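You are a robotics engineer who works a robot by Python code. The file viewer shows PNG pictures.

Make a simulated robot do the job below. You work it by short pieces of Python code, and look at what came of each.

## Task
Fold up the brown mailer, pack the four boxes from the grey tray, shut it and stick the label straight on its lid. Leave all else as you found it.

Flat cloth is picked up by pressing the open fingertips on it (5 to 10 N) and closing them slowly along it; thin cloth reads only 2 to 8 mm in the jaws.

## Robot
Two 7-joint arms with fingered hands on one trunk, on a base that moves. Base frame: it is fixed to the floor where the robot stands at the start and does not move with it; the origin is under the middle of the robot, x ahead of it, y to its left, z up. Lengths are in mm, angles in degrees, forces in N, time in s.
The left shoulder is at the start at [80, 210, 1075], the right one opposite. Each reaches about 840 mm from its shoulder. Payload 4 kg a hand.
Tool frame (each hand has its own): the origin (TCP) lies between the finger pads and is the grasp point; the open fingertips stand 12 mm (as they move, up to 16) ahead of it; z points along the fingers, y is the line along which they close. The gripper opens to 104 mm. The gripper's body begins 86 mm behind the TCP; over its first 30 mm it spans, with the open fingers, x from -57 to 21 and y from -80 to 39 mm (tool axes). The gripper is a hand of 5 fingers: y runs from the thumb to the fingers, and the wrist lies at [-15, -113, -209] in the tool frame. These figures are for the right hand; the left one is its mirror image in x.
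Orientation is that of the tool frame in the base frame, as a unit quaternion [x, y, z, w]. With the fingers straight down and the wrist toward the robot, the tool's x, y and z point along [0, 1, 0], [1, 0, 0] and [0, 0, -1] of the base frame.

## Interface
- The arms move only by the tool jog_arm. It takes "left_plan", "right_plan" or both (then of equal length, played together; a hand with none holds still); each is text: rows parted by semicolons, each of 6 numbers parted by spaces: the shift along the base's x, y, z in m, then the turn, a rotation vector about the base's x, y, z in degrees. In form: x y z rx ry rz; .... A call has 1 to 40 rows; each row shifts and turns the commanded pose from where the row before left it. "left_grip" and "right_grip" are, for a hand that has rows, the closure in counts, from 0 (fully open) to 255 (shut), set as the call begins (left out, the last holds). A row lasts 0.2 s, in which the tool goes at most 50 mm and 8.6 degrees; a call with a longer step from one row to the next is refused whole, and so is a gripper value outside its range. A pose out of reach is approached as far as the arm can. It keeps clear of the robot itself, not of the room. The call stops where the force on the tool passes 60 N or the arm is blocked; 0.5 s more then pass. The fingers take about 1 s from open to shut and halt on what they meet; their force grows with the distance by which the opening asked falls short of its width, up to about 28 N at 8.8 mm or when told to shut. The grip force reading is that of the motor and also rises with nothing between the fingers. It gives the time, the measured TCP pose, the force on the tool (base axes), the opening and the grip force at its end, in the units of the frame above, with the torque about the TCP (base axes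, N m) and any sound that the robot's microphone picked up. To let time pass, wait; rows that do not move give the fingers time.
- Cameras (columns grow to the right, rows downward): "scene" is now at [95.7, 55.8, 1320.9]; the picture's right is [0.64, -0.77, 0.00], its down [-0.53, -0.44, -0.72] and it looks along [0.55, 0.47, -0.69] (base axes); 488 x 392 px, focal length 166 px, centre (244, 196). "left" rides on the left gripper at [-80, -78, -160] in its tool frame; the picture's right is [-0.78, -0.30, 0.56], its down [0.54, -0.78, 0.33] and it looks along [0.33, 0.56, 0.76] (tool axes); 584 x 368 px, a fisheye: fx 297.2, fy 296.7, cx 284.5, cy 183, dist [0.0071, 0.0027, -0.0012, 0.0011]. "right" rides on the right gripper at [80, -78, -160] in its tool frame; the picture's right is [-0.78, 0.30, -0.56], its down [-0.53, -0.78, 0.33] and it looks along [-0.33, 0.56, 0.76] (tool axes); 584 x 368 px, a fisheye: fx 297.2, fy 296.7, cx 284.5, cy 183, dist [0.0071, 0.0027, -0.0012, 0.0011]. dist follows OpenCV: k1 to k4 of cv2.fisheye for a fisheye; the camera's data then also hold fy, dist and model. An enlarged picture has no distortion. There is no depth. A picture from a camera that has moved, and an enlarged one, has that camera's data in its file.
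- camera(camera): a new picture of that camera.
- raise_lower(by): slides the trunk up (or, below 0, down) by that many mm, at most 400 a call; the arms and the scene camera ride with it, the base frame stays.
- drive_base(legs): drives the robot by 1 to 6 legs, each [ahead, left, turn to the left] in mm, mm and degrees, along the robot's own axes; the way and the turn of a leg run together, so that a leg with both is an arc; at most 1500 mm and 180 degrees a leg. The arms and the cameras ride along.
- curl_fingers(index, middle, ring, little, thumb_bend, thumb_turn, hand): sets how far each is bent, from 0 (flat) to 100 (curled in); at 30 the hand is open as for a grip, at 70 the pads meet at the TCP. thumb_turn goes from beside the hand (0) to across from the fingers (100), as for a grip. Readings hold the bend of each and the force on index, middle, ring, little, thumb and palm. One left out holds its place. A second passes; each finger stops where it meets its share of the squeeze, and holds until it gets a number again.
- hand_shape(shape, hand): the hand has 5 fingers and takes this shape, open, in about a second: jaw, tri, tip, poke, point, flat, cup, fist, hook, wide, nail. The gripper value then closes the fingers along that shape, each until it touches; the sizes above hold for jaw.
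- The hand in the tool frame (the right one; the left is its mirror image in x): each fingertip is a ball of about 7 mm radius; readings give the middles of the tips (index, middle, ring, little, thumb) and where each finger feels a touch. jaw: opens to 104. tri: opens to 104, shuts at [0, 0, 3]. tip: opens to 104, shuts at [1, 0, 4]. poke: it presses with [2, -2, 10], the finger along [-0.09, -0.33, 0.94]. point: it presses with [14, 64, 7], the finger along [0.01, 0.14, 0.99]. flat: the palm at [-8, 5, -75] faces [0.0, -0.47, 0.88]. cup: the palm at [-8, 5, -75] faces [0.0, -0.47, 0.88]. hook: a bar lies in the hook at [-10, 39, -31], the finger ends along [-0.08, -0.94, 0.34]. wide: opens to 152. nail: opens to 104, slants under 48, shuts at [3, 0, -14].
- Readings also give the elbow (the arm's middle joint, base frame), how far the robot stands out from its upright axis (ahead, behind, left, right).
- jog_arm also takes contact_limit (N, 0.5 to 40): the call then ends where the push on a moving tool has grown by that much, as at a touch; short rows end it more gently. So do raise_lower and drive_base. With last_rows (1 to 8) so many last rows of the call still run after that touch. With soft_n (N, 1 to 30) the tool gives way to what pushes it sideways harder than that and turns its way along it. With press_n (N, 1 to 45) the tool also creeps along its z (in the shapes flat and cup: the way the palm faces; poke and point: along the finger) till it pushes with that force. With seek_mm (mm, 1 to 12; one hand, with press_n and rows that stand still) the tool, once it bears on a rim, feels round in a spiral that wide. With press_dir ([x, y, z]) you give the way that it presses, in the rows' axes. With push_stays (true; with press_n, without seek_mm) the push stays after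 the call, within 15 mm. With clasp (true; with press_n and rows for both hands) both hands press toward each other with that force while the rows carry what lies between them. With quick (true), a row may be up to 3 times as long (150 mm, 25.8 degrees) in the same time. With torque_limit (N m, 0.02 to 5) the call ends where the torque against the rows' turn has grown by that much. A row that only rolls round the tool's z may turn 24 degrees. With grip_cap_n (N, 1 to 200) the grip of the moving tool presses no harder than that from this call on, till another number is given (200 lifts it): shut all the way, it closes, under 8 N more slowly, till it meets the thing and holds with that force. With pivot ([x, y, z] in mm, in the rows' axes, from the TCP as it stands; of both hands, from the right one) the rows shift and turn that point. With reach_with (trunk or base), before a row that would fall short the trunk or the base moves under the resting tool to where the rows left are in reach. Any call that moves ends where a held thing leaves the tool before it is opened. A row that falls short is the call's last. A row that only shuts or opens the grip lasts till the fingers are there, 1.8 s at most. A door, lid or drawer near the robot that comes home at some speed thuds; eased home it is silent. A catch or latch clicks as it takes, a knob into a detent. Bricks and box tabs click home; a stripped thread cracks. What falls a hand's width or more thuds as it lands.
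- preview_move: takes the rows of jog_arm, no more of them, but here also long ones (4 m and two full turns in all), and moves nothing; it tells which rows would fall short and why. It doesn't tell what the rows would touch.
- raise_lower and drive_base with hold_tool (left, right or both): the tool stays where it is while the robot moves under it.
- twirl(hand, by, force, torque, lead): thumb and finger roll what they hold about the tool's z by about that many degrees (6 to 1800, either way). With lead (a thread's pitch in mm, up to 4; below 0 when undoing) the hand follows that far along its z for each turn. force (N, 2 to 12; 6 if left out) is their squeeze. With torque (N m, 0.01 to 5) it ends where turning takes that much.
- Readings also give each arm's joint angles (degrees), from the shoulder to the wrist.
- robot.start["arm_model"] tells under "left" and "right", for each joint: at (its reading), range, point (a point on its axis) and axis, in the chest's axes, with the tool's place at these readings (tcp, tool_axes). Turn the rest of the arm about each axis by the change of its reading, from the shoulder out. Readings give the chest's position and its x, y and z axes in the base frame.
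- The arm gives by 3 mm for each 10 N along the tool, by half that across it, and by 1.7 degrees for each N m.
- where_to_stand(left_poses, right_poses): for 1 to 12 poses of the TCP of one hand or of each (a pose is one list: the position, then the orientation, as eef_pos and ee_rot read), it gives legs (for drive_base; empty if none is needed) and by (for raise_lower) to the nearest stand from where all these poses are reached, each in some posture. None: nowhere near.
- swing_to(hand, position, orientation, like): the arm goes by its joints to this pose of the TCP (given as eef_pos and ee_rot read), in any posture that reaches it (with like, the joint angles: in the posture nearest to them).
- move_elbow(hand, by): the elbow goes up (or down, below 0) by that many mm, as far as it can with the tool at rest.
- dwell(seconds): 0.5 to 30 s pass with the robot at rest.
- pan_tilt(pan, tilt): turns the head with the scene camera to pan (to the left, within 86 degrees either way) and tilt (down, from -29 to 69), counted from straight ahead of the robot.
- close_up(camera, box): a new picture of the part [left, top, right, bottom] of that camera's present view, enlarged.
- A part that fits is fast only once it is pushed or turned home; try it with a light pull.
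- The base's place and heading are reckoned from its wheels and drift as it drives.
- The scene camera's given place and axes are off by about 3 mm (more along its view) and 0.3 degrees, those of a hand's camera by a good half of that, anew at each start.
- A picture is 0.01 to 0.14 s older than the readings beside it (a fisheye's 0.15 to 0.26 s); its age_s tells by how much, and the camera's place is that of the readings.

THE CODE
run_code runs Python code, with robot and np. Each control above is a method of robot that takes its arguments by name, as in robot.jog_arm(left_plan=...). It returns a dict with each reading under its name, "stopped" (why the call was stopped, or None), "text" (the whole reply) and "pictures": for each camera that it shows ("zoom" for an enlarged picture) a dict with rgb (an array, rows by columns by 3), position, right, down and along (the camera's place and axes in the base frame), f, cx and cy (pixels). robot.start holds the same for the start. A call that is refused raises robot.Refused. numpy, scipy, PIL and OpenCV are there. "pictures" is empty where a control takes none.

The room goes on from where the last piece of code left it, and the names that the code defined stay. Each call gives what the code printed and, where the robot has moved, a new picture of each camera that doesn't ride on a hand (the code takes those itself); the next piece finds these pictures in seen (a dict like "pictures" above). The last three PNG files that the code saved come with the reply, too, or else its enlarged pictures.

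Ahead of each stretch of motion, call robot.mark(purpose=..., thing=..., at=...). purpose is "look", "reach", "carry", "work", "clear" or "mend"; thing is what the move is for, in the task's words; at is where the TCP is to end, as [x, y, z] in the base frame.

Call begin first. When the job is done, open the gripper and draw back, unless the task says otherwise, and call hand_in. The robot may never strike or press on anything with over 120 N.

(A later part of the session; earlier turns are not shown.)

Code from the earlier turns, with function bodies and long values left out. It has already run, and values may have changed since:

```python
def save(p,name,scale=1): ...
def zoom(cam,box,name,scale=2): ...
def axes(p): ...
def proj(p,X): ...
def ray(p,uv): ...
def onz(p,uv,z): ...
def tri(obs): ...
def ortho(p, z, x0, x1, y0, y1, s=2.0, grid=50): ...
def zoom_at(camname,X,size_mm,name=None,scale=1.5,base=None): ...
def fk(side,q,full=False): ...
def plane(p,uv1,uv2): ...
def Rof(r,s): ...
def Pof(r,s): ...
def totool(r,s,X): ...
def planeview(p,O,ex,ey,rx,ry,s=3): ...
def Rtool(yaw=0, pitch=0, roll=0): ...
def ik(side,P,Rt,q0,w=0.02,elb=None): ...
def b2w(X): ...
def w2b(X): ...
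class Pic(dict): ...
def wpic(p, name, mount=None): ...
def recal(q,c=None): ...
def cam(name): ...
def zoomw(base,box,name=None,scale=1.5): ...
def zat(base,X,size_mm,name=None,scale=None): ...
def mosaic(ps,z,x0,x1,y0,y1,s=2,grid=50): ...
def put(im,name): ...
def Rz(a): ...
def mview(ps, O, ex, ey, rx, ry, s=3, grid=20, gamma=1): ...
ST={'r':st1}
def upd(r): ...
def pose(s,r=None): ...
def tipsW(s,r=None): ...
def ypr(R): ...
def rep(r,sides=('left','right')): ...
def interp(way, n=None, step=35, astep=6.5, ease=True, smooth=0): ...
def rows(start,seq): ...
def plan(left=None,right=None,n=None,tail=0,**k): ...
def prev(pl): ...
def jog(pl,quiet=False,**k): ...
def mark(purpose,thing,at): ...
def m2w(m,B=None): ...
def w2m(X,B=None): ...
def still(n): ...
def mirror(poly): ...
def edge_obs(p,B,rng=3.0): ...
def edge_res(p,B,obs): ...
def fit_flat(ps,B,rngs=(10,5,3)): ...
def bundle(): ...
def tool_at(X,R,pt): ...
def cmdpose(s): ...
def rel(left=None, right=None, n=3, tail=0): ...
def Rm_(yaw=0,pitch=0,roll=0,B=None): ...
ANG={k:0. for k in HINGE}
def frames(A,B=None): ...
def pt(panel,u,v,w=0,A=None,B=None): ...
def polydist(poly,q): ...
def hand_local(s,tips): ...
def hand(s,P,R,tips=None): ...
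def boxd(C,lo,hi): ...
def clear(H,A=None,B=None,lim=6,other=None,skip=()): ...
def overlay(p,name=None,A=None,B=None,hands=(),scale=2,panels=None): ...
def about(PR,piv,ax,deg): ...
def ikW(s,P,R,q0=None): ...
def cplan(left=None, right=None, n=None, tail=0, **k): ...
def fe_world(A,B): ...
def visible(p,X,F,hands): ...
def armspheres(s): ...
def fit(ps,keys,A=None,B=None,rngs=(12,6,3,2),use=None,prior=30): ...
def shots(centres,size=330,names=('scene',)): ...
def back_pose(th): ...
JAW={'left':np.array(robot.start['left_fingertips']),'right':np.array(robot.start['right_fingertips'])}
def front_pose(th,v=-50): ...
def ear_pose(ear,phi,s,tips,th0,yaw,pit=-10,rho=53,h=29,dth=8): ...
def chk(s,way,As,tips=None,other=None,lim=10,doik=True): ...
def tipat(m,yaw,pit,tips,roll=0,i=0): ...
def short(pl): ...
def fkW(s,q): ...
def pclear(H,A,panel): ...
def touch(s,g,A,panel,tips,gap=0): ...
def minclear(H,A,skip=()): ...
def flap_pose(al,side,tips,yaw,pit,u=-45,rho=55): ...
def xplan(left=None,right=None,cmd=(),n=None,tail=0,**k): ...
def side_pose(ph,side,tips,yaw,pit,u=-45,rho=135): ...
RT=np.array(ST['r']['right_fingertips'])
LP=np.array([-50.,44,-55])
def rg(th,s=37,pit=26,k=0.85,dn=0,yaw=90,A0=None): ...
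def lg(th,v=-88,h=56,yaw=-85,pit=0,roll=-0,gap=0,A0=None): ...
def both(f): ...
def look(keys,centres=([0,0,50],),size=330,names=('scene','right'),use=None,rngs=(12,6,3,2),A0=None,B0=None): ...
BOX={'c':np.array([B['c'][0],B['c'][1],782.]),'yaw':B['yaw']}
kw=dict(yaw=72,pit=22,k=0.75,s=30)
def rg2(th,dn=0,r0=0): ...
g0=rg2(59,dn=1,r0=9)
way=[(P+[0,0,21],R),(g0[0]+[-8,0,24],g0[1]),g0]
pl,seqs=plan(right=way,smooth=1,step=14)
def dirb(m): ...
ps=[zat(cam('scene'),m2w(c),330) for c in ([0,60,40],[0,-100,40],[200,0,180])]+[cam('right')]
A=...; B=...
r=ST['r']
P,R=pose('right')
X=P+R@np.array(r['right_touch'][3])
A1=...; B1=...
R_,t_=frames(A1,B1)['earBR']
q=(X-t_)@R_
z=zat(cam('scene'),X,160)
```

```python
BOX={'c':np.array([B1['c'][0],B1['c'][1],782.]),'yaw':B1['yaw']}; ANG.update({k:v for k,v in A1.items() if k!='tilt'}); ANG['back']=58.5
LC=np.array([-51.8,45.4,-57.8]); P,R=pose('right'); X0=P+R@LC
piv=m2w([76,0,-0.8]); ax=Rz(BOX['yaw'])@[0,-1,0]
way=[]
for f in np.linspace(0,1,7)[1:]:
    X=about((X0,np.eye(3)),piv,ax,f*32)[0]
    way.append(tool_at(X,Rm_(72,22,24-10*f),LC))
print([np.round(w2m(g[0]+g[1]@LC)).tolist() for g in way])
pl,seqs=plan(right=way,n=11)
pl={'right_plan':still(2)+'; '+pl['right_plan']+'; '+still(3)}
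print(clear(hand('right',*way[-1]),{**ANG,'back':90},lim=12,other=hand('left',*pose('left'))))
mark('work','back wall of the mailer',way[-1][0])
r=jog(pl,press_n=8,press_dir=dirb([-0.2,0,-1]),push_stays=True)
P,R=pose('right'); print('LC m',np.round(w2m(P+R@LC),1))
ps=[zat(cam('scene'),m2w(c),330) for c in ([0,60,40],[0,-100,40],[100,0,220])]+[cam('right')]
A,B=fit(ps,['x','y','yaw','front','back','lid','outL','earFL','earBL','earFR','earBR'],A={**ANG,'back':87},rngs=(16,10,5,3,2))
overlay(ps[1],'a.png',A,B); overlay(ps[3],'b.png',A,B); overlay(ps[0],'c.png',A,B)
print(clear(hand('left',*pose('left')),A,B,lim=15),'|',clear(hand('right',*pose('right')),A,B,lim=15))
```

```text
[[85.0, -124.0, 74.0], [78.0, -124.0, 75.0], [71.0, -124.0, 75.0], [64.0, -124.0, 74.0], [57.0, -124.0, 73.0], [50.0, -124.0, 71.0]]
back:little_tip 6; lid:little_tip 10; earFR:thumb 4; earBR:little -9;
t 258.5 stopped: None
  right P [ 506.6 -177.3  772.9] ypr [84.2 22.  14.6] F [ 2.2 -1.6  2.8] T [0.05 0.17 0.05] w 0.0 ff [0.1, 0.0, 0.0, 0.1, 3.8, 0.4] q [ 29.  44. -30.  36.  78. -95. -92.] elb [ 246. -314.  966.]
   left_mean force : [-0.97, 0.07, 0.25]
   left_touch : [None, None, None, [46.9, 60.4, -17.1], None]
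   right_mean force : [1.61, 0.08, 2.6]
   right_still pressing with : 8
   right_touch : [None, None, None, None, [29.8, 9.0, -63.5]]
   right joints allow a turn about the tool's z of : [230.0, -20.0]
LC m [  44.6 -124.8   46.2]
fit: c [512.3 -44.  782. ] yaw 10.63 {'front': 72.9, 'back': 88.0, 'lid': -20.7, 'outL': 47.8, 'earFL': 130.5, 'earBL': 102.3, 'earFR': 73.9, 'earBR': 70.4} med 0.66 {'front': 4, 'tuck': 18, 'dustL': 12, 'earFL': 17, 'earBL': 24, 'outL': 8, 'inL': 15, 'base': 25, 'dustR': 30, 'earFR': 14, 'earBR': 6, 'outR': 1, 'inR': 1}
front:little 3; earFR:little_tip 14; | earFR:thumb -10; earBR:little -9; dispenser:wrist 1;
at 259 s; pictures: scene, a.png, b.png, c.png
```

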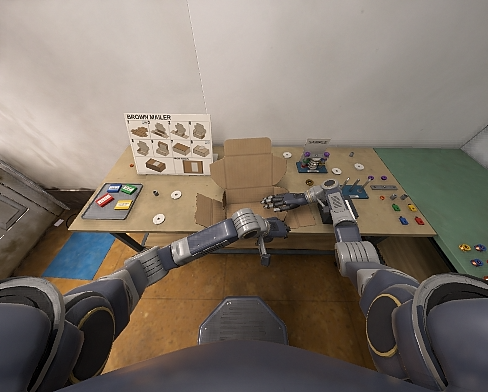

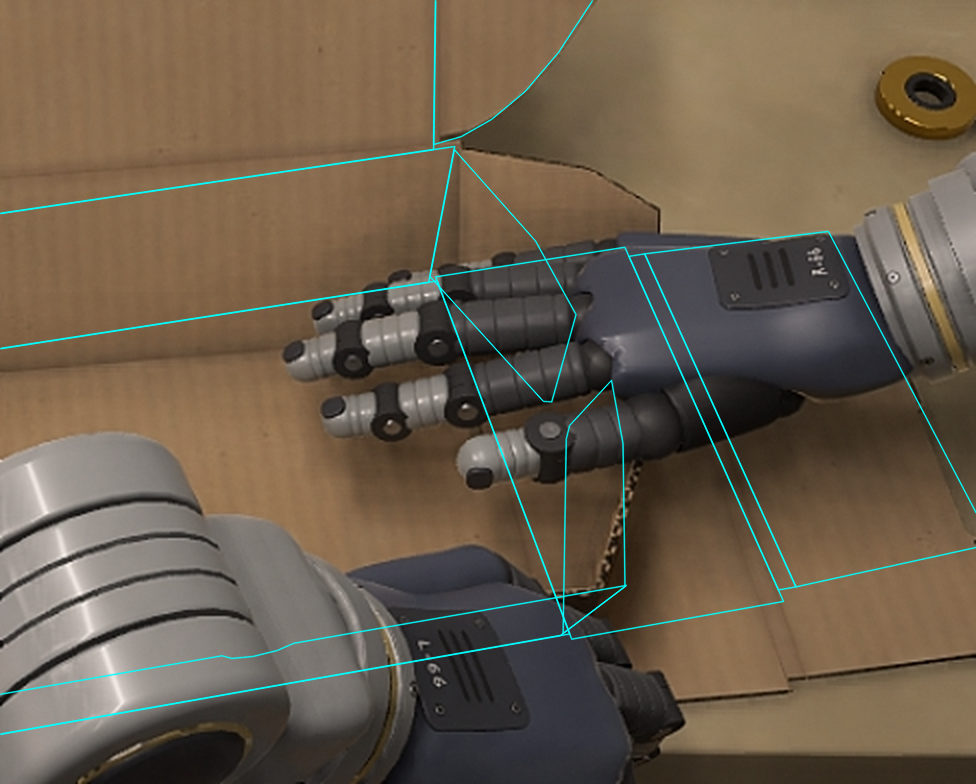

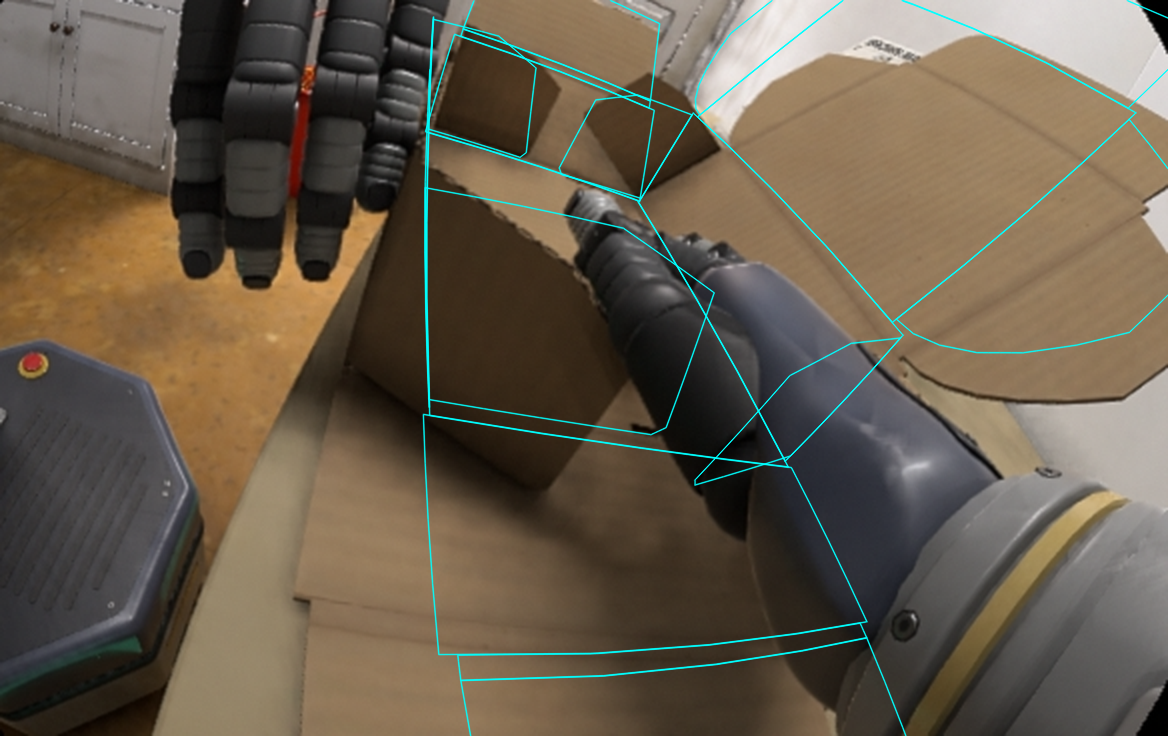

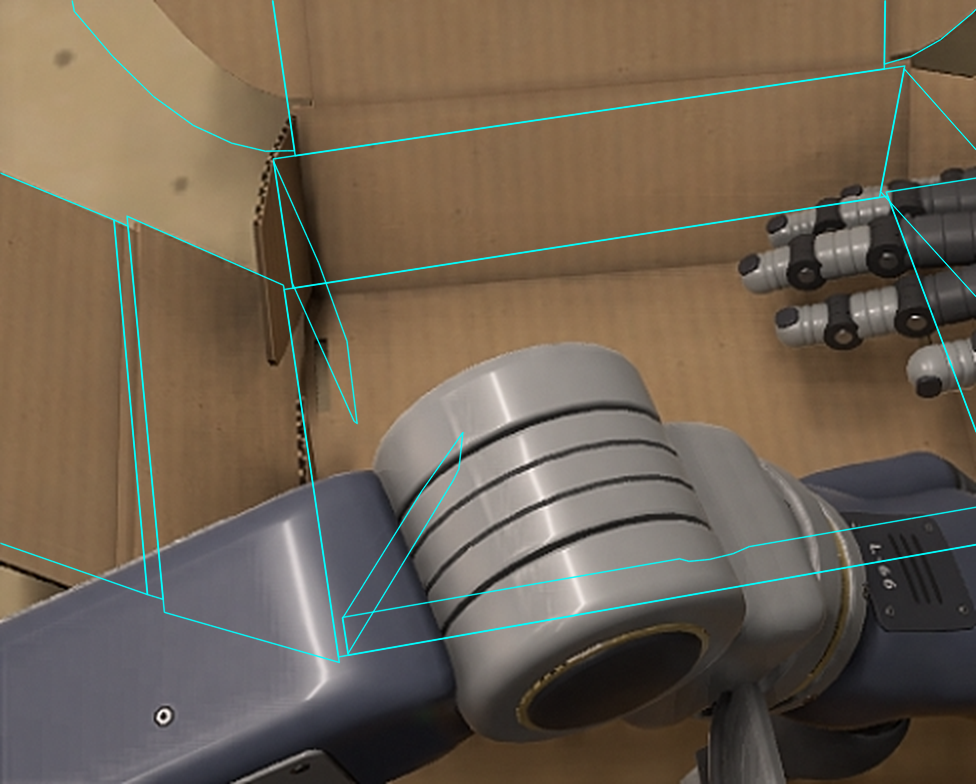

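```python
P,R=pose('right')
g=(m2w([10,-135,140]),Rm_(82,4,0))
way=[(P+[-2,0,32],R),g]
pl,seqs=plan(right=way,smooth=1,step=25)
Hl=hand('left',*pose('left'))
print([clear(hand('right',*x,RT),{**ANG,'back':62},lim=-20,other=Hl) for x in seqs['right']])
mark('mend','back right ear of the mailer',g[0])
r=jog(pl)
ps=[zat(cam('scene'),m2w(c),330) for c in ([0,60,40],[0,-100,40],[200,0,200])]+[cam('right')]
A,B=fit(ps,['x','y','yaw','front','back','lid','outL','earFL','earBL','earFR','earBR'],A={**ANG,'back':63,'front':90,'earBR':40,'earFL':85},B={'c':BOX['c']+[-8,0,0],'yaw':5},rngs=(20,14,10,5,3,2))
overlay(ps[1],'a.png',A,B); overlay(ps[3],'b.png',A,B); overlay(ps[0],'c.png',A,B)
```

```text
['', '', '', '', '', '', '', '', '']
t 261.0 stopped: None
  right P [ 542.7 -182.2  919.3] ypr [95.3  4.2 -0.4] F [ 0.6 -0.3  0.4] T [ 0.    0.01 -0.01] w 0.0 ff [0.1, 0.1, 0.1, 0.1, 0.1, 0.0] q [  28.   56.  -34.   59.   72. -104.  -80.] elb [ 285. -331. 1014.]
   right joints allow a turn about the tool's z of : [180.0, -90.0]
fit: c [501.8 -45.8 782. ] yaw 7.56 {'front': 82.9, 'back': 59.0, 'lid': -4.1, 'outL': 45.1, 'earFL': 98.9, 'earBL': 80.1, 'earFR': 62.1, 'earBR': 58.6} med 0.47 {'front': 28, 'tuck': 56, 'dustL': 45, 'earFL': 19, 'earBL': 33, 'outL': 9, 'inL': 27, 'base': 68, 'dustR': 17, 'earFR': 42, 'earBR': 37, 'outR': 25, 'inR': 37}
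at 261 s; pictures: scene, a.png, b.png, c.png
```

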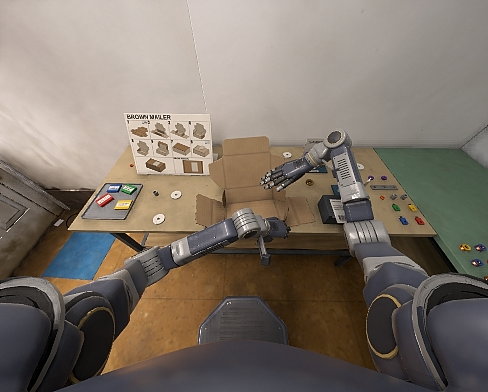

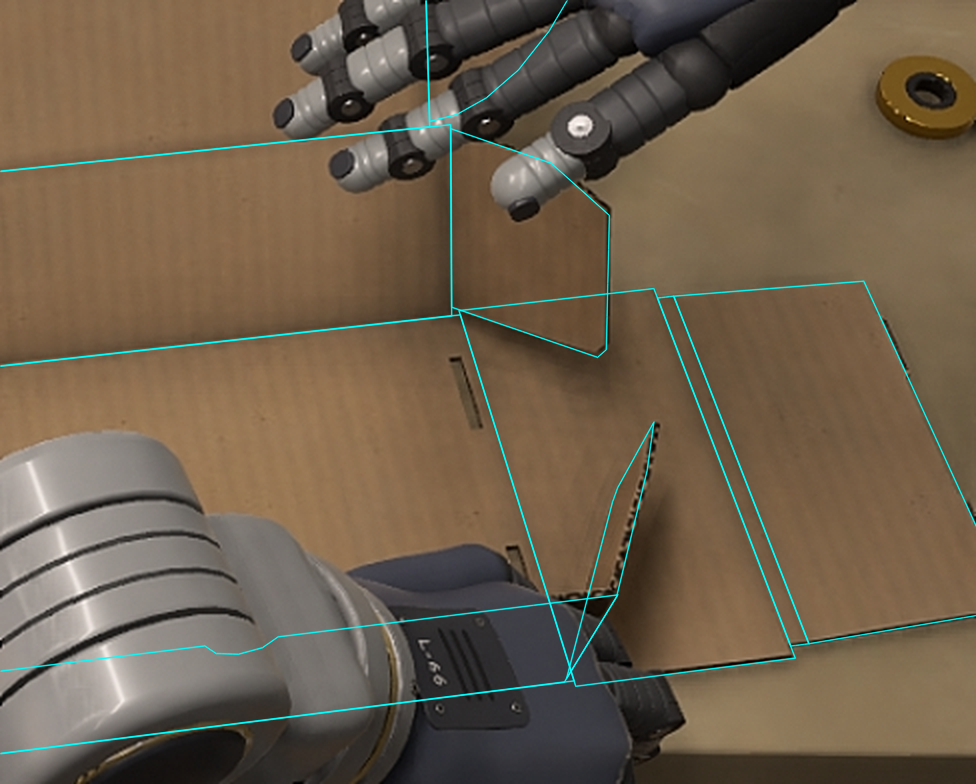

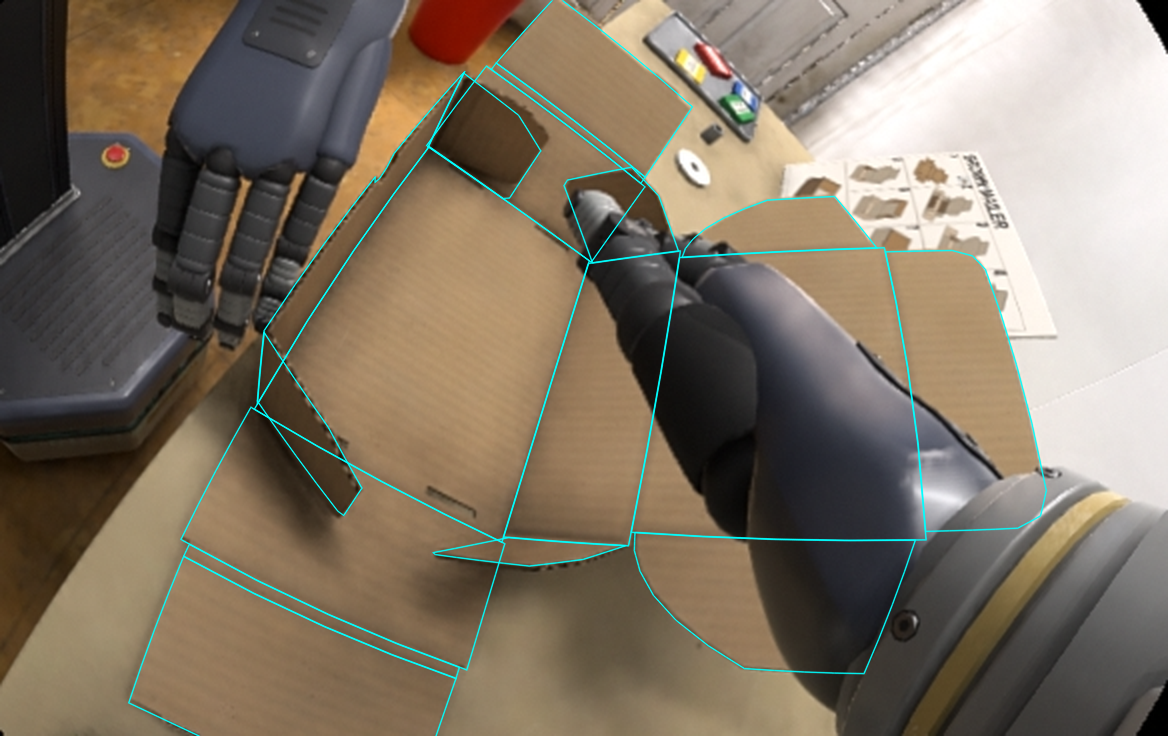

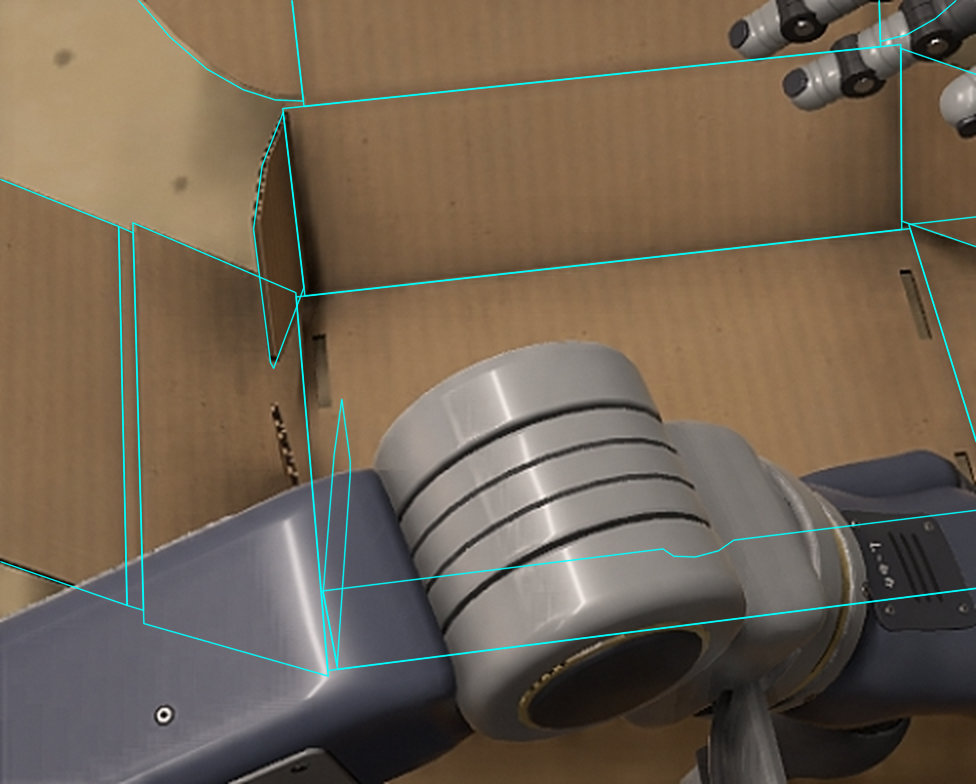

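```python
A,B=fit(ps,['x','y','z','tilt','yaw','front','back','lid','outL','earFL','earBL','earFR','earBR'],A={**A,'earFL':78,'tilt':-0.5},B=B,rngs=(8,5,3,2))
BOX={'c':np.array([B['c'][0],B['c'][1],782.]),'yaw':B['yaw']}; TILT=A['tilt']; ANG.update({k:v for k,v in A.items() if k!='tilt'})
print(ST['r']['left_finger forces'],clear(hand('left',*pose('left')),A,B,lim=15))
def jawtips(s,wd):
    # fingertip middles for an opening wd
    o=np.array(JAW[s],float); sh=np.array([[6,7,4],[-11,7,4],[-27,8,0],[-42,10,-12],[0,-8,3]],float)
    if s=='left': sh[:,0]*=-1
    f=wd/104; T=sh+(o-sh)*f; T[:,2]+=4*f*(1-f)*3; return T
def eargrasp(A_,h=52,s=44,tilt=28,back=0,B_=None):
    R_,t_=frames(A_,B_)['earBR']
    hh,ss,nn=R_[:,0],-R_[:,1],R_[:,2]
    z=-hh*np.cos(np.radians(tilt))-ss*np.sin(np.radians(tilt)); y=nn; x=np.cross(y,z)
    R=np.c_[x,y,z]; return (R_@np.array([76+h,-114.7-s,0])+t_-z*back,R)
Hl=hand('left',*pose('left'))
for tb,te,bk,wd in ((59,58.6,60,50),(59,58.6,30,50),(59,58.6,0,50),(59,58.6,0,2),(74,75,0,2),(90,88,0,2)):
    A_={**ANG,'back':tb,'earBR':te}; g=eargrasp(A_,back=bk); H=hand('right',*g,jawtips('right',wd))
    q,e,er,el=ikW('right',*g,None)
    print(tb,te,bk,wd,np.round(g[0]),np.round(ypr(g[1])),np.round(q),round(e),clear(H,A_,lim=22,other=Hl))
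```

```text
fit: c [501.7 -46.  782.7] yaw 7.66 {'tilt': -0.9, 'front': 82.2, 'back': 58.9, 'lid': -2.3, 'outL': 44.8, 'earFL': 84.5, 'earBL': 79.9, 'earFR': 61.2, 'earBR': 59.2} med 0.43 {'front': 28, 'tuck': 57, 'dustL': 45, 'earFL': 23, 'earBL': 33, 'outL': 9, 'inL': 27, 'base': 71, 'dustR': 17, 'earFR': 43, 'earBR': 37, 'outR': 25, 'inR': 36}
[0.0, 0.1, 0.0, 0.2, 0.1, 0.0] front:little 1; earFR:little_tip 8;
59 58.6 60 50 [ 599. -187.  903.] [125.  16.  -1.] [  -4.   95.  -42.    2.   74. -111. -150.] 179 
59 58.6 30 50 [ 594. -180.  874.] [125.  16.  -1.] [  -4.   92.  -41.    2.   74. -109. -150.] 181 
59 58.6 0 50 [ 590. -173.  845.] [125.  16.  -1.] [  -5.   89.  -40.    2.   74. -106. -151.] 187 back:little_tip 20; lid:little_tip 19;
59 58.6 0 2 [ 590. -173.  845.] [125.  16.  -1.] [  -5.   89.  -40.    2.   74. -106. -151.] 187 back:little_tip 10; lid:little_tip 9; dustR:little_tip 9; earBR:index_tip -0;
74 75 0 2 [ 568. -164.  843.] [111.   4. -12.] [  31.   62.  -63.   46.   94.  -87. -109.] 0 back:little_tip 9; lid:little_tip 7; dustR:little_tip 7; earBR:index_tip -0;
90 88 0 2 [ 549. -157.  833.] [100.   0. -28.] [ 46.  42. -62.  77.  74. -72. -99.] 0 back:little_tip 7; lid:little_tip 5; dustR:little_tip 5; earBR:index_tip -0;
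at 261 s; pictures: none, as the robot has not moved
```

```python
for te in (76,84,92):
  for tilt in (32,42):
    for bk,wd in ((60,80),(0,80),(0,2)):
        A_={**ANG,'earBR':te}; g=eargrasp(A_,back=bk,tilt=tilt,s=46,h=52); H=hand('right',*g,jawtips('right',wd))
        q,e,er,el=ikW('right',*g,None)
        print(te,tilt,bk,wd,np.round(g[0]),np.round(ypr(g[1])),np.round(q),round(e),clear(H,A_ if wd<5 else ANG,lim=22,other=Hl))
for tb in (75,90):
  for tilt in (32,42):
    A_={**ANG,'earBR':84,'back':tb,'front':90}; g=eargrasp(A_,tilt=tilt,s=46,h=52); H=hand('right',*g,jawtips('right',2)); q,e,er,el=ikW('right',*g,None)
    print(tb,tilt,np.round(g[0]),np.round(ypr(g[1])),np.round(q),round(e),clear(H,A_,lim=22,other=Hl))
```

```text
76 32 60 80 [ 584. -170.  908.] [110.   7.  -2.] [  21.   74.  -60.   28.   99.  -99. -104.] 0 
76 32 0 80 [ 583. -162.  849.] [110.   7.  -2.] [  16.   69.  -52.   20.   90.  -96. -111.] 0 lid:little_tip 20;
76 32 0 2 [ 583. -162.  849.] [110.   7.  -2.] [  16.   69.  -52.   20.   90.  -96. -111.] 0 back:little_tip 13; lid:little_tip 11; dustR:little_tip 11; earBR:index_tip -0;
76 42 60 80 [ 574. -173.  907.] [108.   7. -12.] [  33.   68.  -63.   47.  101.  -91. -103.] 0 
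76 42 0 80 [ 583. -162.  849.] [108.   7. -12.] [  27.   63.  -57.   39.   94.  -89. -110.] 0 
76 42 0 2 [ 583. -162.  849.] [108.   7. -12.] [  27.   63.  -57.   39.   94.  -89. -110.] 0 back:ring_tip 19; lid:little_tip 17; dustR:little_tip 17; earBR:index_tip -0;
84 32 60 80 [ 581. -159.  909.] [103.   3.  -1.] [ 25.  72. -64.  40.  99. -92. -91.] 0 
84 32 0 80 [ 581. -156.  849.] [103.   3.  -1.] [ 22.  66. -59.  34.  91. -90. -98.] 0 back:little_tip 18; lid:little_tip 15; earBR:thumb 14;
84 32 0 2 [ 581. -156.  849.] [103.   3.  -1.] [ 22.  66. -59.  34.  91. -90. -98.] 0 back:little_tip 12; lid:little_tip 10; dustR:little_tip 10; earBR:index_tip -0;
84 42 60 80 [ 570. -162.  908.] [102.   3. -11.] [ 35.  66. -65.  58.  96. -85. -91.] 0 
84 42 0 80 [ 581. -156.  849.] [102.   3. -11.] [ 30.  60. -60.  49.  89. -83. -98.] 0 back:ring_tip 21; lid:little_tip 21; earBR:thumb 13;
84 42 0 2 [ 581. -156.  849.] [102.   3. -11.] [ 30.  60. -60.  49.  89. -83. -98.] 0 back:ring_tip 18; lid:little_tip 16; dustR:little_tip 16; earBR:index_tip -0;
92 32 60 80 [ 579. -149.  909.] [96. -1. -1.] [ 27.  71. -66.  49.  95. -87. -79.] 0 
92 32 0 80 [ 580. -150.  849.] [96. -1. -1.] [ 25.  64. -61.  44.  88. -85. -86.] 0 back:ring_tip 12; lid:little_tip 8; earBR:thumb 4;
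92 32 0 2 [ 580. -150.  849.] [96. -1. -1.] [ 25.  64. -61.  44.  88. -85. -86.] 0 back:little_tip 11; lid:little_tip 9; dustR:little_tip 9; earBR:index_tip -0;
92 42 60 80 [ 568. -150.  908.] [ 96.  -1. -11.] [ 36.  65. -66.  65.  90. -80. -79.] 0 
92 42 0 80 [ 580. -150.  849.] [ 96.  -1. -11.] [ 32.  59. -62.  57.  83. -78. -86.] 0 back:ring_tip 14; lid:little_tip 15; earBR:thumb 4;
92 42 0 2 [ 580. -150.  849.] [ 96.  -1. -11.] [ 32.  59. -62.  57.  83. -78. -86.] 0 back:ring_tip 17; lid:little_tip 15; dustR:little_tip 15; earBR:index_tip -0;
75 32 [ 563. -158.  843.] [103.   2. -17.] [ 38.  55. -63.  62.  86. -78. -98.] 0 back:little_tip 12; lid:little_tip 10; dustR:little_tip 10; earBR:index_tip -0;
75 42 [ 563. -158.  843.] [103.   2. -27.] [  43.   48.  -61.   71.   81.  -74. -103.] 0 back:ring_tip 18; lid:little_tip 16; dustR:little_tip 16; earBR:index_tip -0;
90 32 [ 548. -160.  833.] [104.   0. -32.] [  48.   41.  -62.   77.   76.  -72. -107.] 0 back:little_tip 12; lid:little_tip 10; dustR:little_tip 10; earFR:thumb 21; earBR:index_tip -0;
90 42 [ 548. -160.  833.] [104.   0. -42.] [  52.   32.  -58.   82.   73.  -69. -117.] 0 back:ring_tip 18; lid:little_tip 16; dustR:little_tip 16; earFR:thumb 15; earBR:index_tip -0;
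at 261 s; pictures: none, as the robot has not moved
```

```python
GK=dict(tilt=35,s=46,h=52)
A_={**ANG,'earBR':84}
g=eargrasp(A_,**GK); gp=eargrasp(A_,back=55,**GK)
mark('reach','back right ear of the mailer',g[0])
r=upd(robot.hand_shape(shape='jaw',hand='right'))
pl,seqs=plan(right=[gp,g],smooth=1,step=22)
print([clear(hand('right',*x,jawtips('right',90)),lim=12) for x in seqs['right']])
r=jog(pl,right_grip=50)
z=zat(cam('scene'),m2w([50,-120,70]),260); overlay(z,'a.png',hands=[hand('right',*pose('right'))])
overlay(cam('right'),'b.png'); print(np.round(r['right_fingertips']).tolist(),clear(hand('right',*pose('right')),lim=22))
```

```text
['', '', '', '', '', '', '']
t 264.0 stopped: None
  right P [ 581.9 -153.8  847.6] ypr [102.1   2.9  -3.9] F [-0.1 -0.6  0.3] T [-0.02  0.01  0.03] w 73.3 ff [0.1, 0.1, 0.1, 0.0, 0.1, 0.1] q [ 19.  58. -36.  40.  70. -95. -98.] elb [ 309. -298. 1022.]
   right joints allow a turn about the tool's z of : [240.0, -30.0]
[[5.0, 47.0, 6.0], [-11.0, 43.0, 4.0], [-27.0, 49.0, 0.0], [-43.0, 48.0, -16.0], [1.0, -32.0, 4.0]] back:ring_tip 18; lid:little_tip 15; earBR:thumb_tip 1;
at 265 s; pictures: scene, a.png, b.png
```

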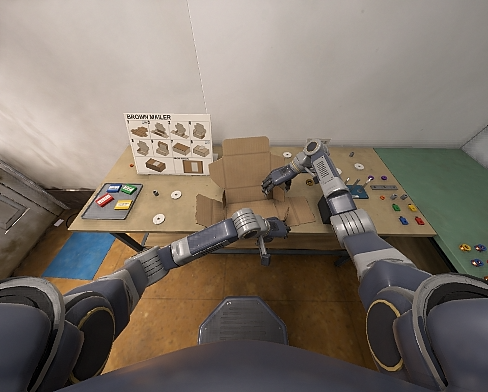

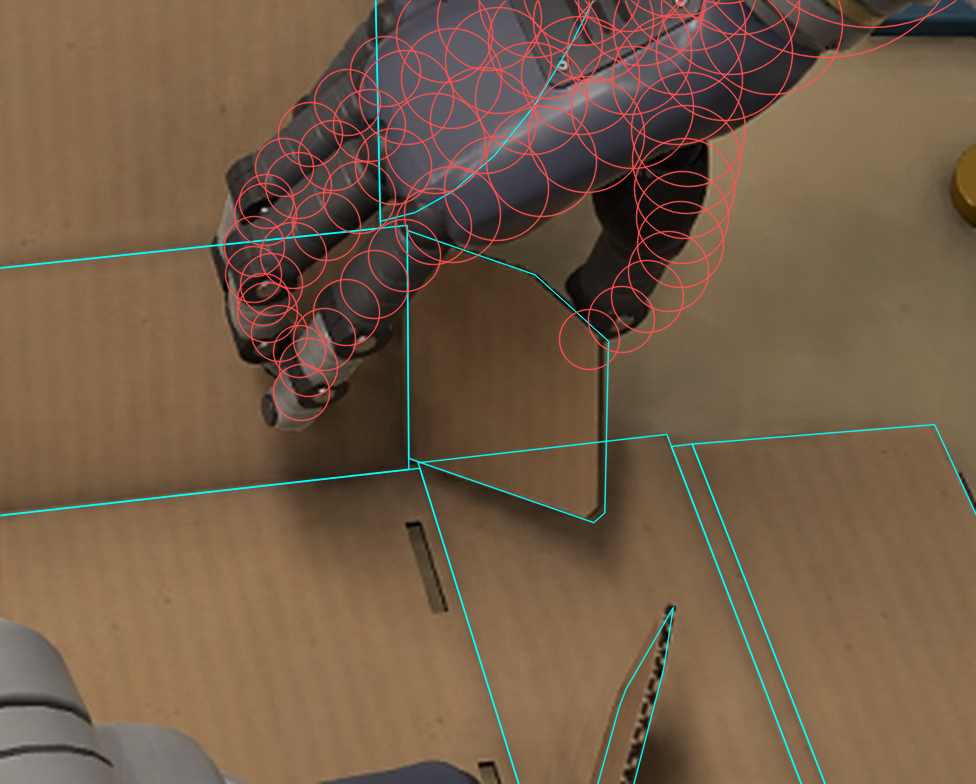

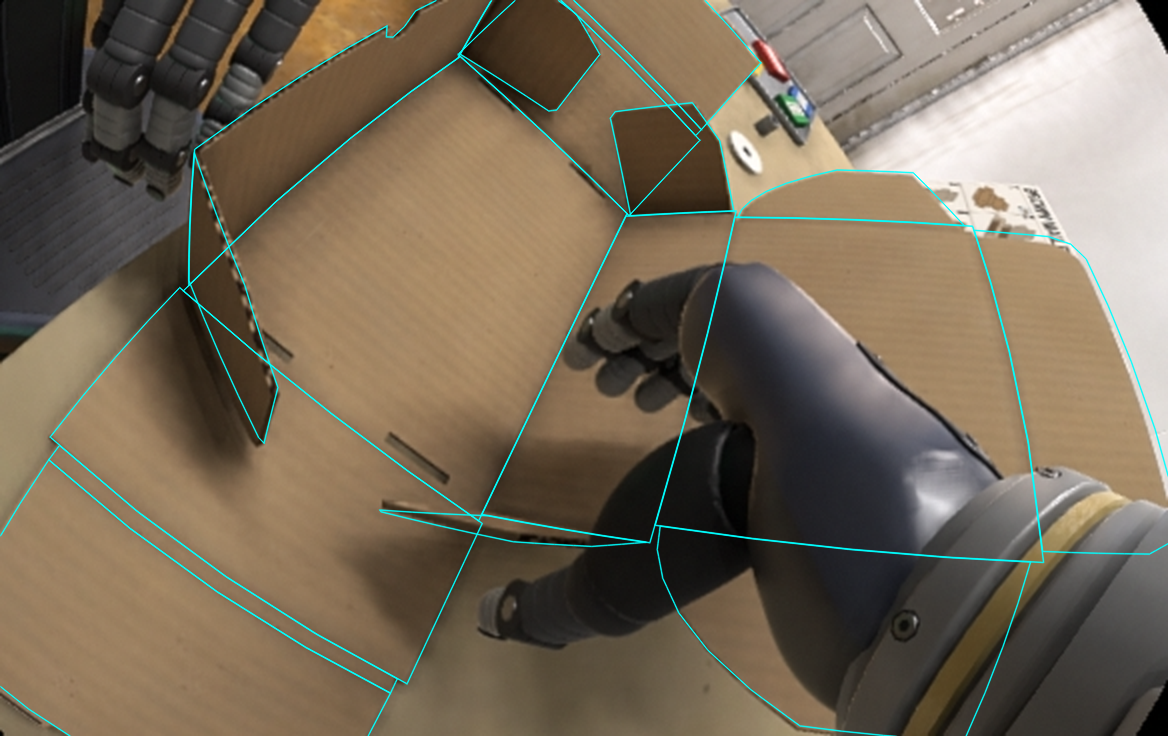

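```python
r=jog({'right_plan':still(2)},right_grip=255)
print(np.round(r['right_fingertips']).tolist(),r['right_grip_force'])
def state(keys,A0=None,B0=None,centres=([0,60,40],[0,-100,40],[150,0,200]),hands=('right',),rngs=(14,9,5,3,2),show=(1,3,0)):
    ps=[zat(cam('scene'),m2w(c),330) for c in centres]+[cam(h) for h in hands]
    A,B=fit(ps,keys,A=A0,B=B0,rngs=rngs)
    for i,n in zip(show,('a.png','b.png','c.png')):
        if i<len(ps): overlay(ps[i],n,A,B)
    print('L',clear(hand('left',*pose('left')),A,B,lim=12),'| R',clear(hand('right',*pose('right')),A,B,lim=12))
    return ps,A,B
KEYS=['x','y','yaw','front','back','lid','outL','earFL','earBL','earFR','earBR']
ps,A,B=state(KEYS,{**ANG,'earBR':78},show=(1,3))
```

```text
t 270.1 stopped: None
  right P [ 581.9 -153.8  847.9] ypr [102.2   2.9  -3.9] F [-0.4  0.2  0.8] T [-0.02 -0.01 -0.02] w 0.0 ff [16.4, 6.0, 3.0, 0.1, 25.4, 0.0] q [ 19.  58. -36.  40.  70. -95. -98.] elb [ 309. -298. 1022.]
   left_mean force : [-0.02, -0.21, -0.1]
   right_mean force : [0.04, -0.13, -0.1]
   right_touch : [[6.1, 0.0, 3.8], [-10.0, -2.4, 2.9], [-26.9, -4.5, 0.4], None, [0.6, -4.1, 3.2]]
   right joints allow a turn about the tool's z of : [240.0, -30.0]
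[[6.0, 4.0, 5.0], [-11.0, 3.0, 3.0], [-27.0, 2.0, -0.0], [-43.0, 2.0, -12.0], [1.0, -8.0, 2.0]] 27.8
fit: c [505.4 -48.3 782. ] yaw 6.00 {'front': 83.2, 'back': 58.2, 'lid': -3.1, 'outL': 45.5, 'earFL': 97.0, 'earBL': 79.6, 'earFR': 60.7, 'earBR': 92.8} med 0.49 {'front': 16, 'tuck': 55, 'dustL': 50, 'earFL': 16, 'earBL': 48, 'outL': 7, 'inL': 18, 'base': 78, 'dustR': 18, 'earFR': 38, 'earBR': 38, 'outR': 31, 'inR': 24}
L front:little_tip 1; earFR:little_tip 9; | R back:little_tip 12; lid:little_tip 9; dustR:little_tip 9; earBR:index_tip -5;
at 270 s; pictures: scene, a.png, b.png
```

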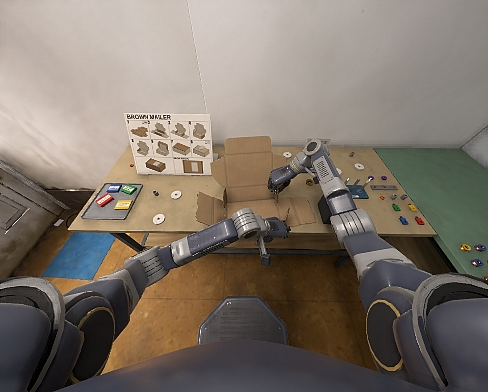

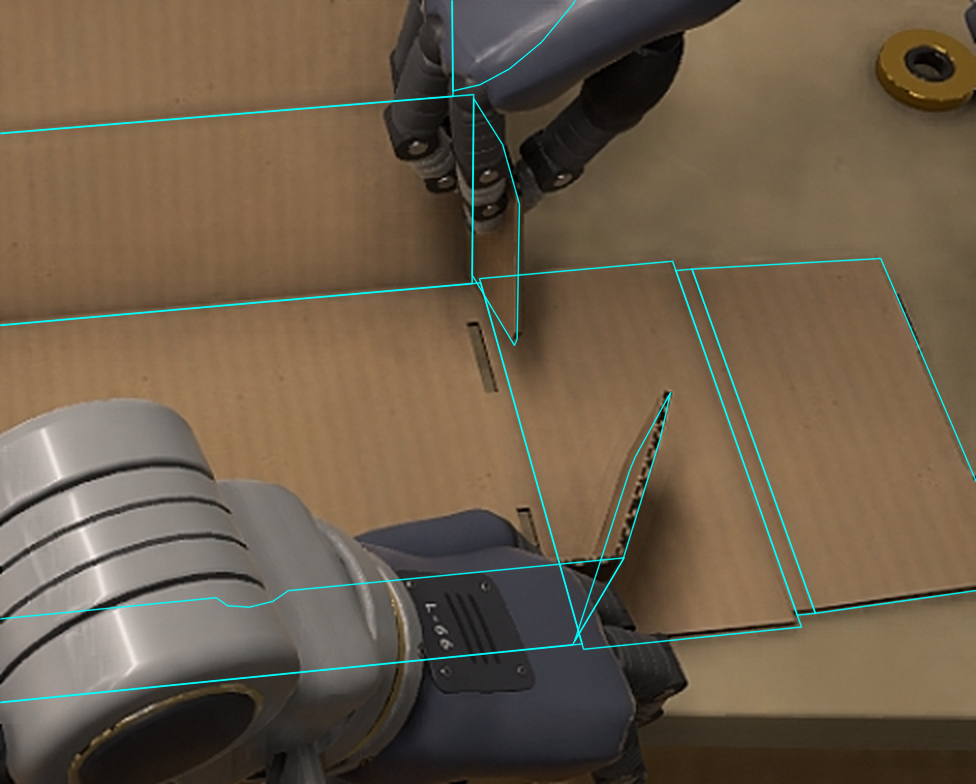

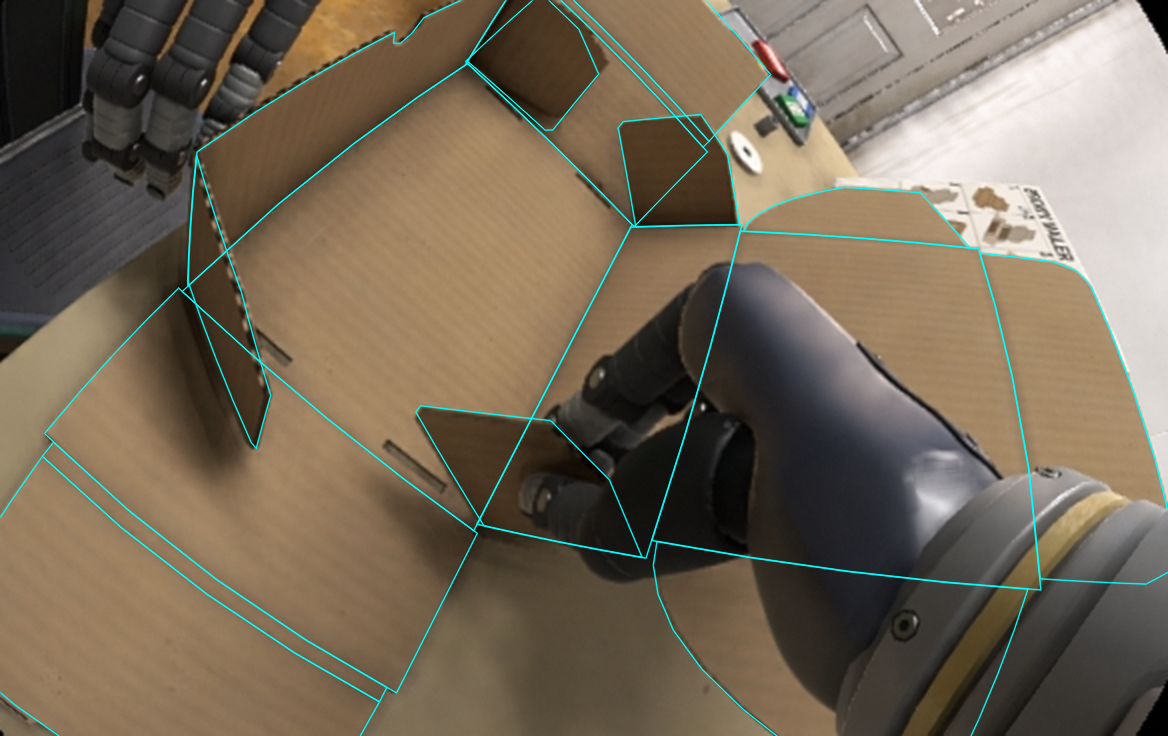

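```python
A['earFL']=82; BOX=B; ANG.update(A)
piv=m2w([76,0,-0.8]); ax=Rz(BOX['yaw'])@[0,-1,0]
g0=pose('right'); wr=[about(g0,piv,ax,a) for a in np.linspace(0,33,6)[1:]]
wr=[(p-[0,0,1.0],R) for p,R in wr]
P,R=pose('left'); wl=[(P+Rz(BOX['yaw'])@[11,0,1],R)]
pl,seqs=plan(left=wl,right=wr,n=10)
print(short(pl))
mark('work','back and front walls of the mailer',wr[-1][0])
r=jog(pl)
ps,A,B=state(KEYS,{**ANG,'back':88,'front':90},centres=([0,60,40],[0,-100,40],[80,0,220]))
```

```text
every row is in reach
t 274.4 stopped: None
  left P [ 380.4 -115.   815.5] ypr [-73.5  -0.1   7. ] F [-1.4  0.3  0.5] T [-0.04 -0.06 -0.1 ] w 96.8 ff [0.0, 0.0, 0.0, 1.9, 0.0, 0.1] q [ 12.  36. -76.  94.  32. -64.  -7.] elb [241. 265. 950.]
  right P [ 549.4 -156.9  832.1] ypr [103.8  -1.4 -36.5] F [ 1.5 -0.3 -0.1] T [0.07 0.01 0.02] w 0.0 ff [17.7, 5.5, 3.5, 0.1, 26.6, 0.1] q [  38.   29.  -39.   81.   61.  -80. -114.] elb [ 174. -299.  922.]
   left_touch : [None, None, None, [48.6, 61.5, -18.1], None]
   right_touch : [[6.9, 0.4, 3.0], [-9.6, -1.8, 1.7], [-26.3, -3.8, -0.9], None, [-0.3, -3.6, 3.4]]
   left joints allow a turn about the tool's z of : [150.0, -140.0]
   right joints allow a turn about the tool's z of : [90.0, -160.0]
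fit: c [509.1 -48.4 782. ] yaw 6.31 {'front': 91.4, 'back': 92.7, 'lid': -3.1, 'outL': 43.7, 'earFL': 66.1, 'earBL': 87.7, 'earFR': 59.7, 'earBR': 92.6} med 0.42 {'front': 7, 'tuck': 54, 'dustL': 48, 'earFL': 3, 'earBL': 38, 'outL': 14, 'inL': 20, 'base': 17, 'dustR': 27, 'earFR': 38, 'earBR': 15, 'outR': 23, 'inR': 15}
L front:little_tip 2; earFR:little_tip 8; | R lid:little_tip 9; dustR:little_tip 9; earBR:index_tip -4;
at 275 s; pictures: scene, a.png, b.png, c.png
```

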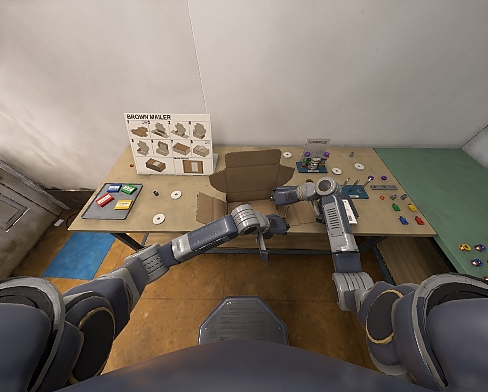

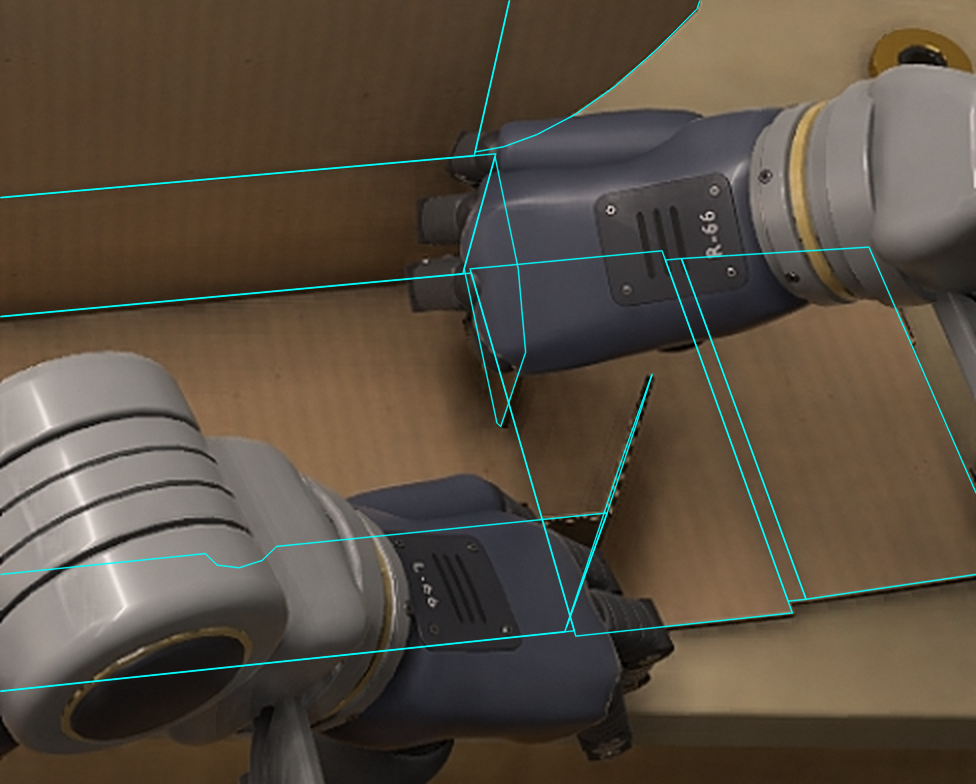

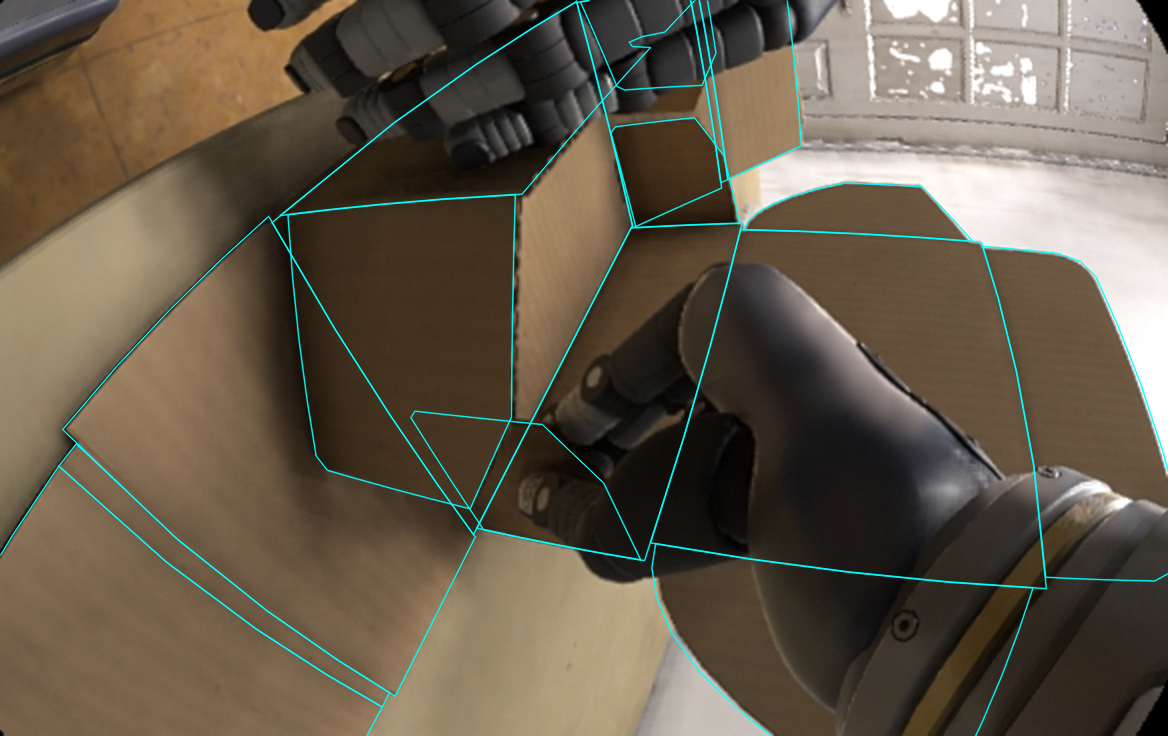

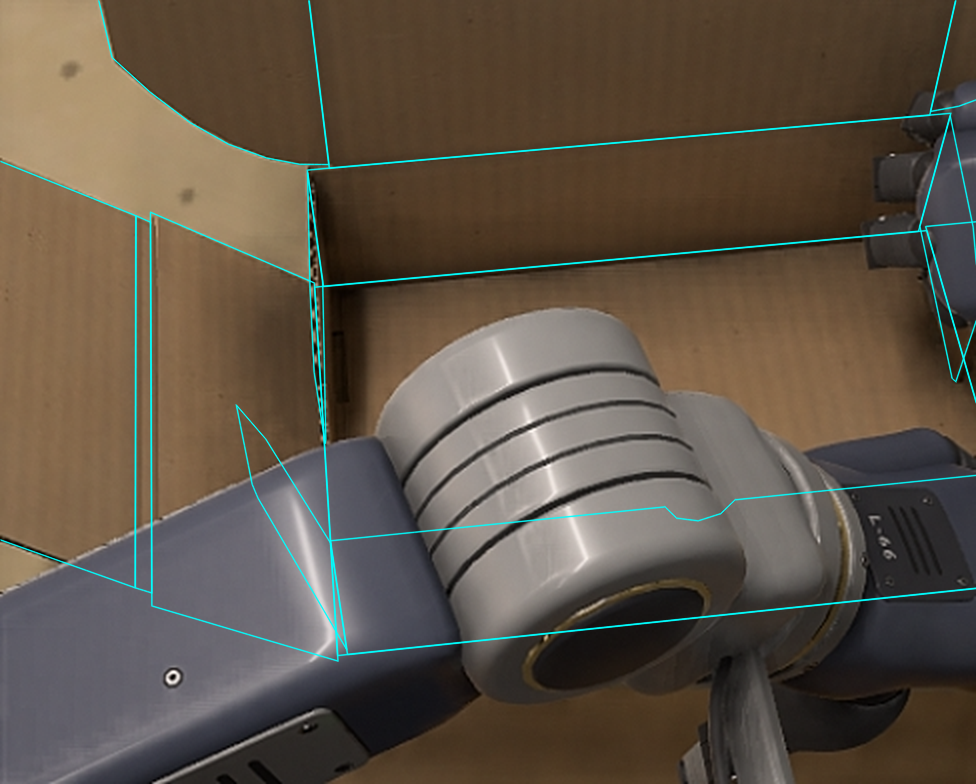

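```python
A['earFL']=87; BOX=B; ANG.update(A)
for t in (2,8,15):
    r=upd(robot.dwell(seconds=t))
    print(r['time_s'],r['left_finger forces'],r.get('left_mean force'),r.get('right_mean force'),r['left_contact_force'],r['right_torque'])
```

```text
278.6 [0.0, 0.0, 0.0, 1.7, 0.0, 0.1] [-1.08, -0.65, -0.27] [1.45, 0.52, -0.06] [-2.0, -2.2, -0.2] [0.04, -0.01, 0.04]
286.6 [0.0, 0.1, 0.0, 0.7, 0.0, 0.0] [-0.65, -0.35, 0.06] [0.51, 0.15, 0.08] [-1.1, -1.0, 0.4] [-0.01, 0.03, -0.02]
301.6 [0.0, 0.1, 0.0, 1.4, 0.0, 0.0] [-0.8, -0.39, 0.0] [0.75, 0.3, 0.03] [-1.6, -0.9, -0.4] [0.02, 0.05, -0.02]
at 302 s; pictures: scene
```

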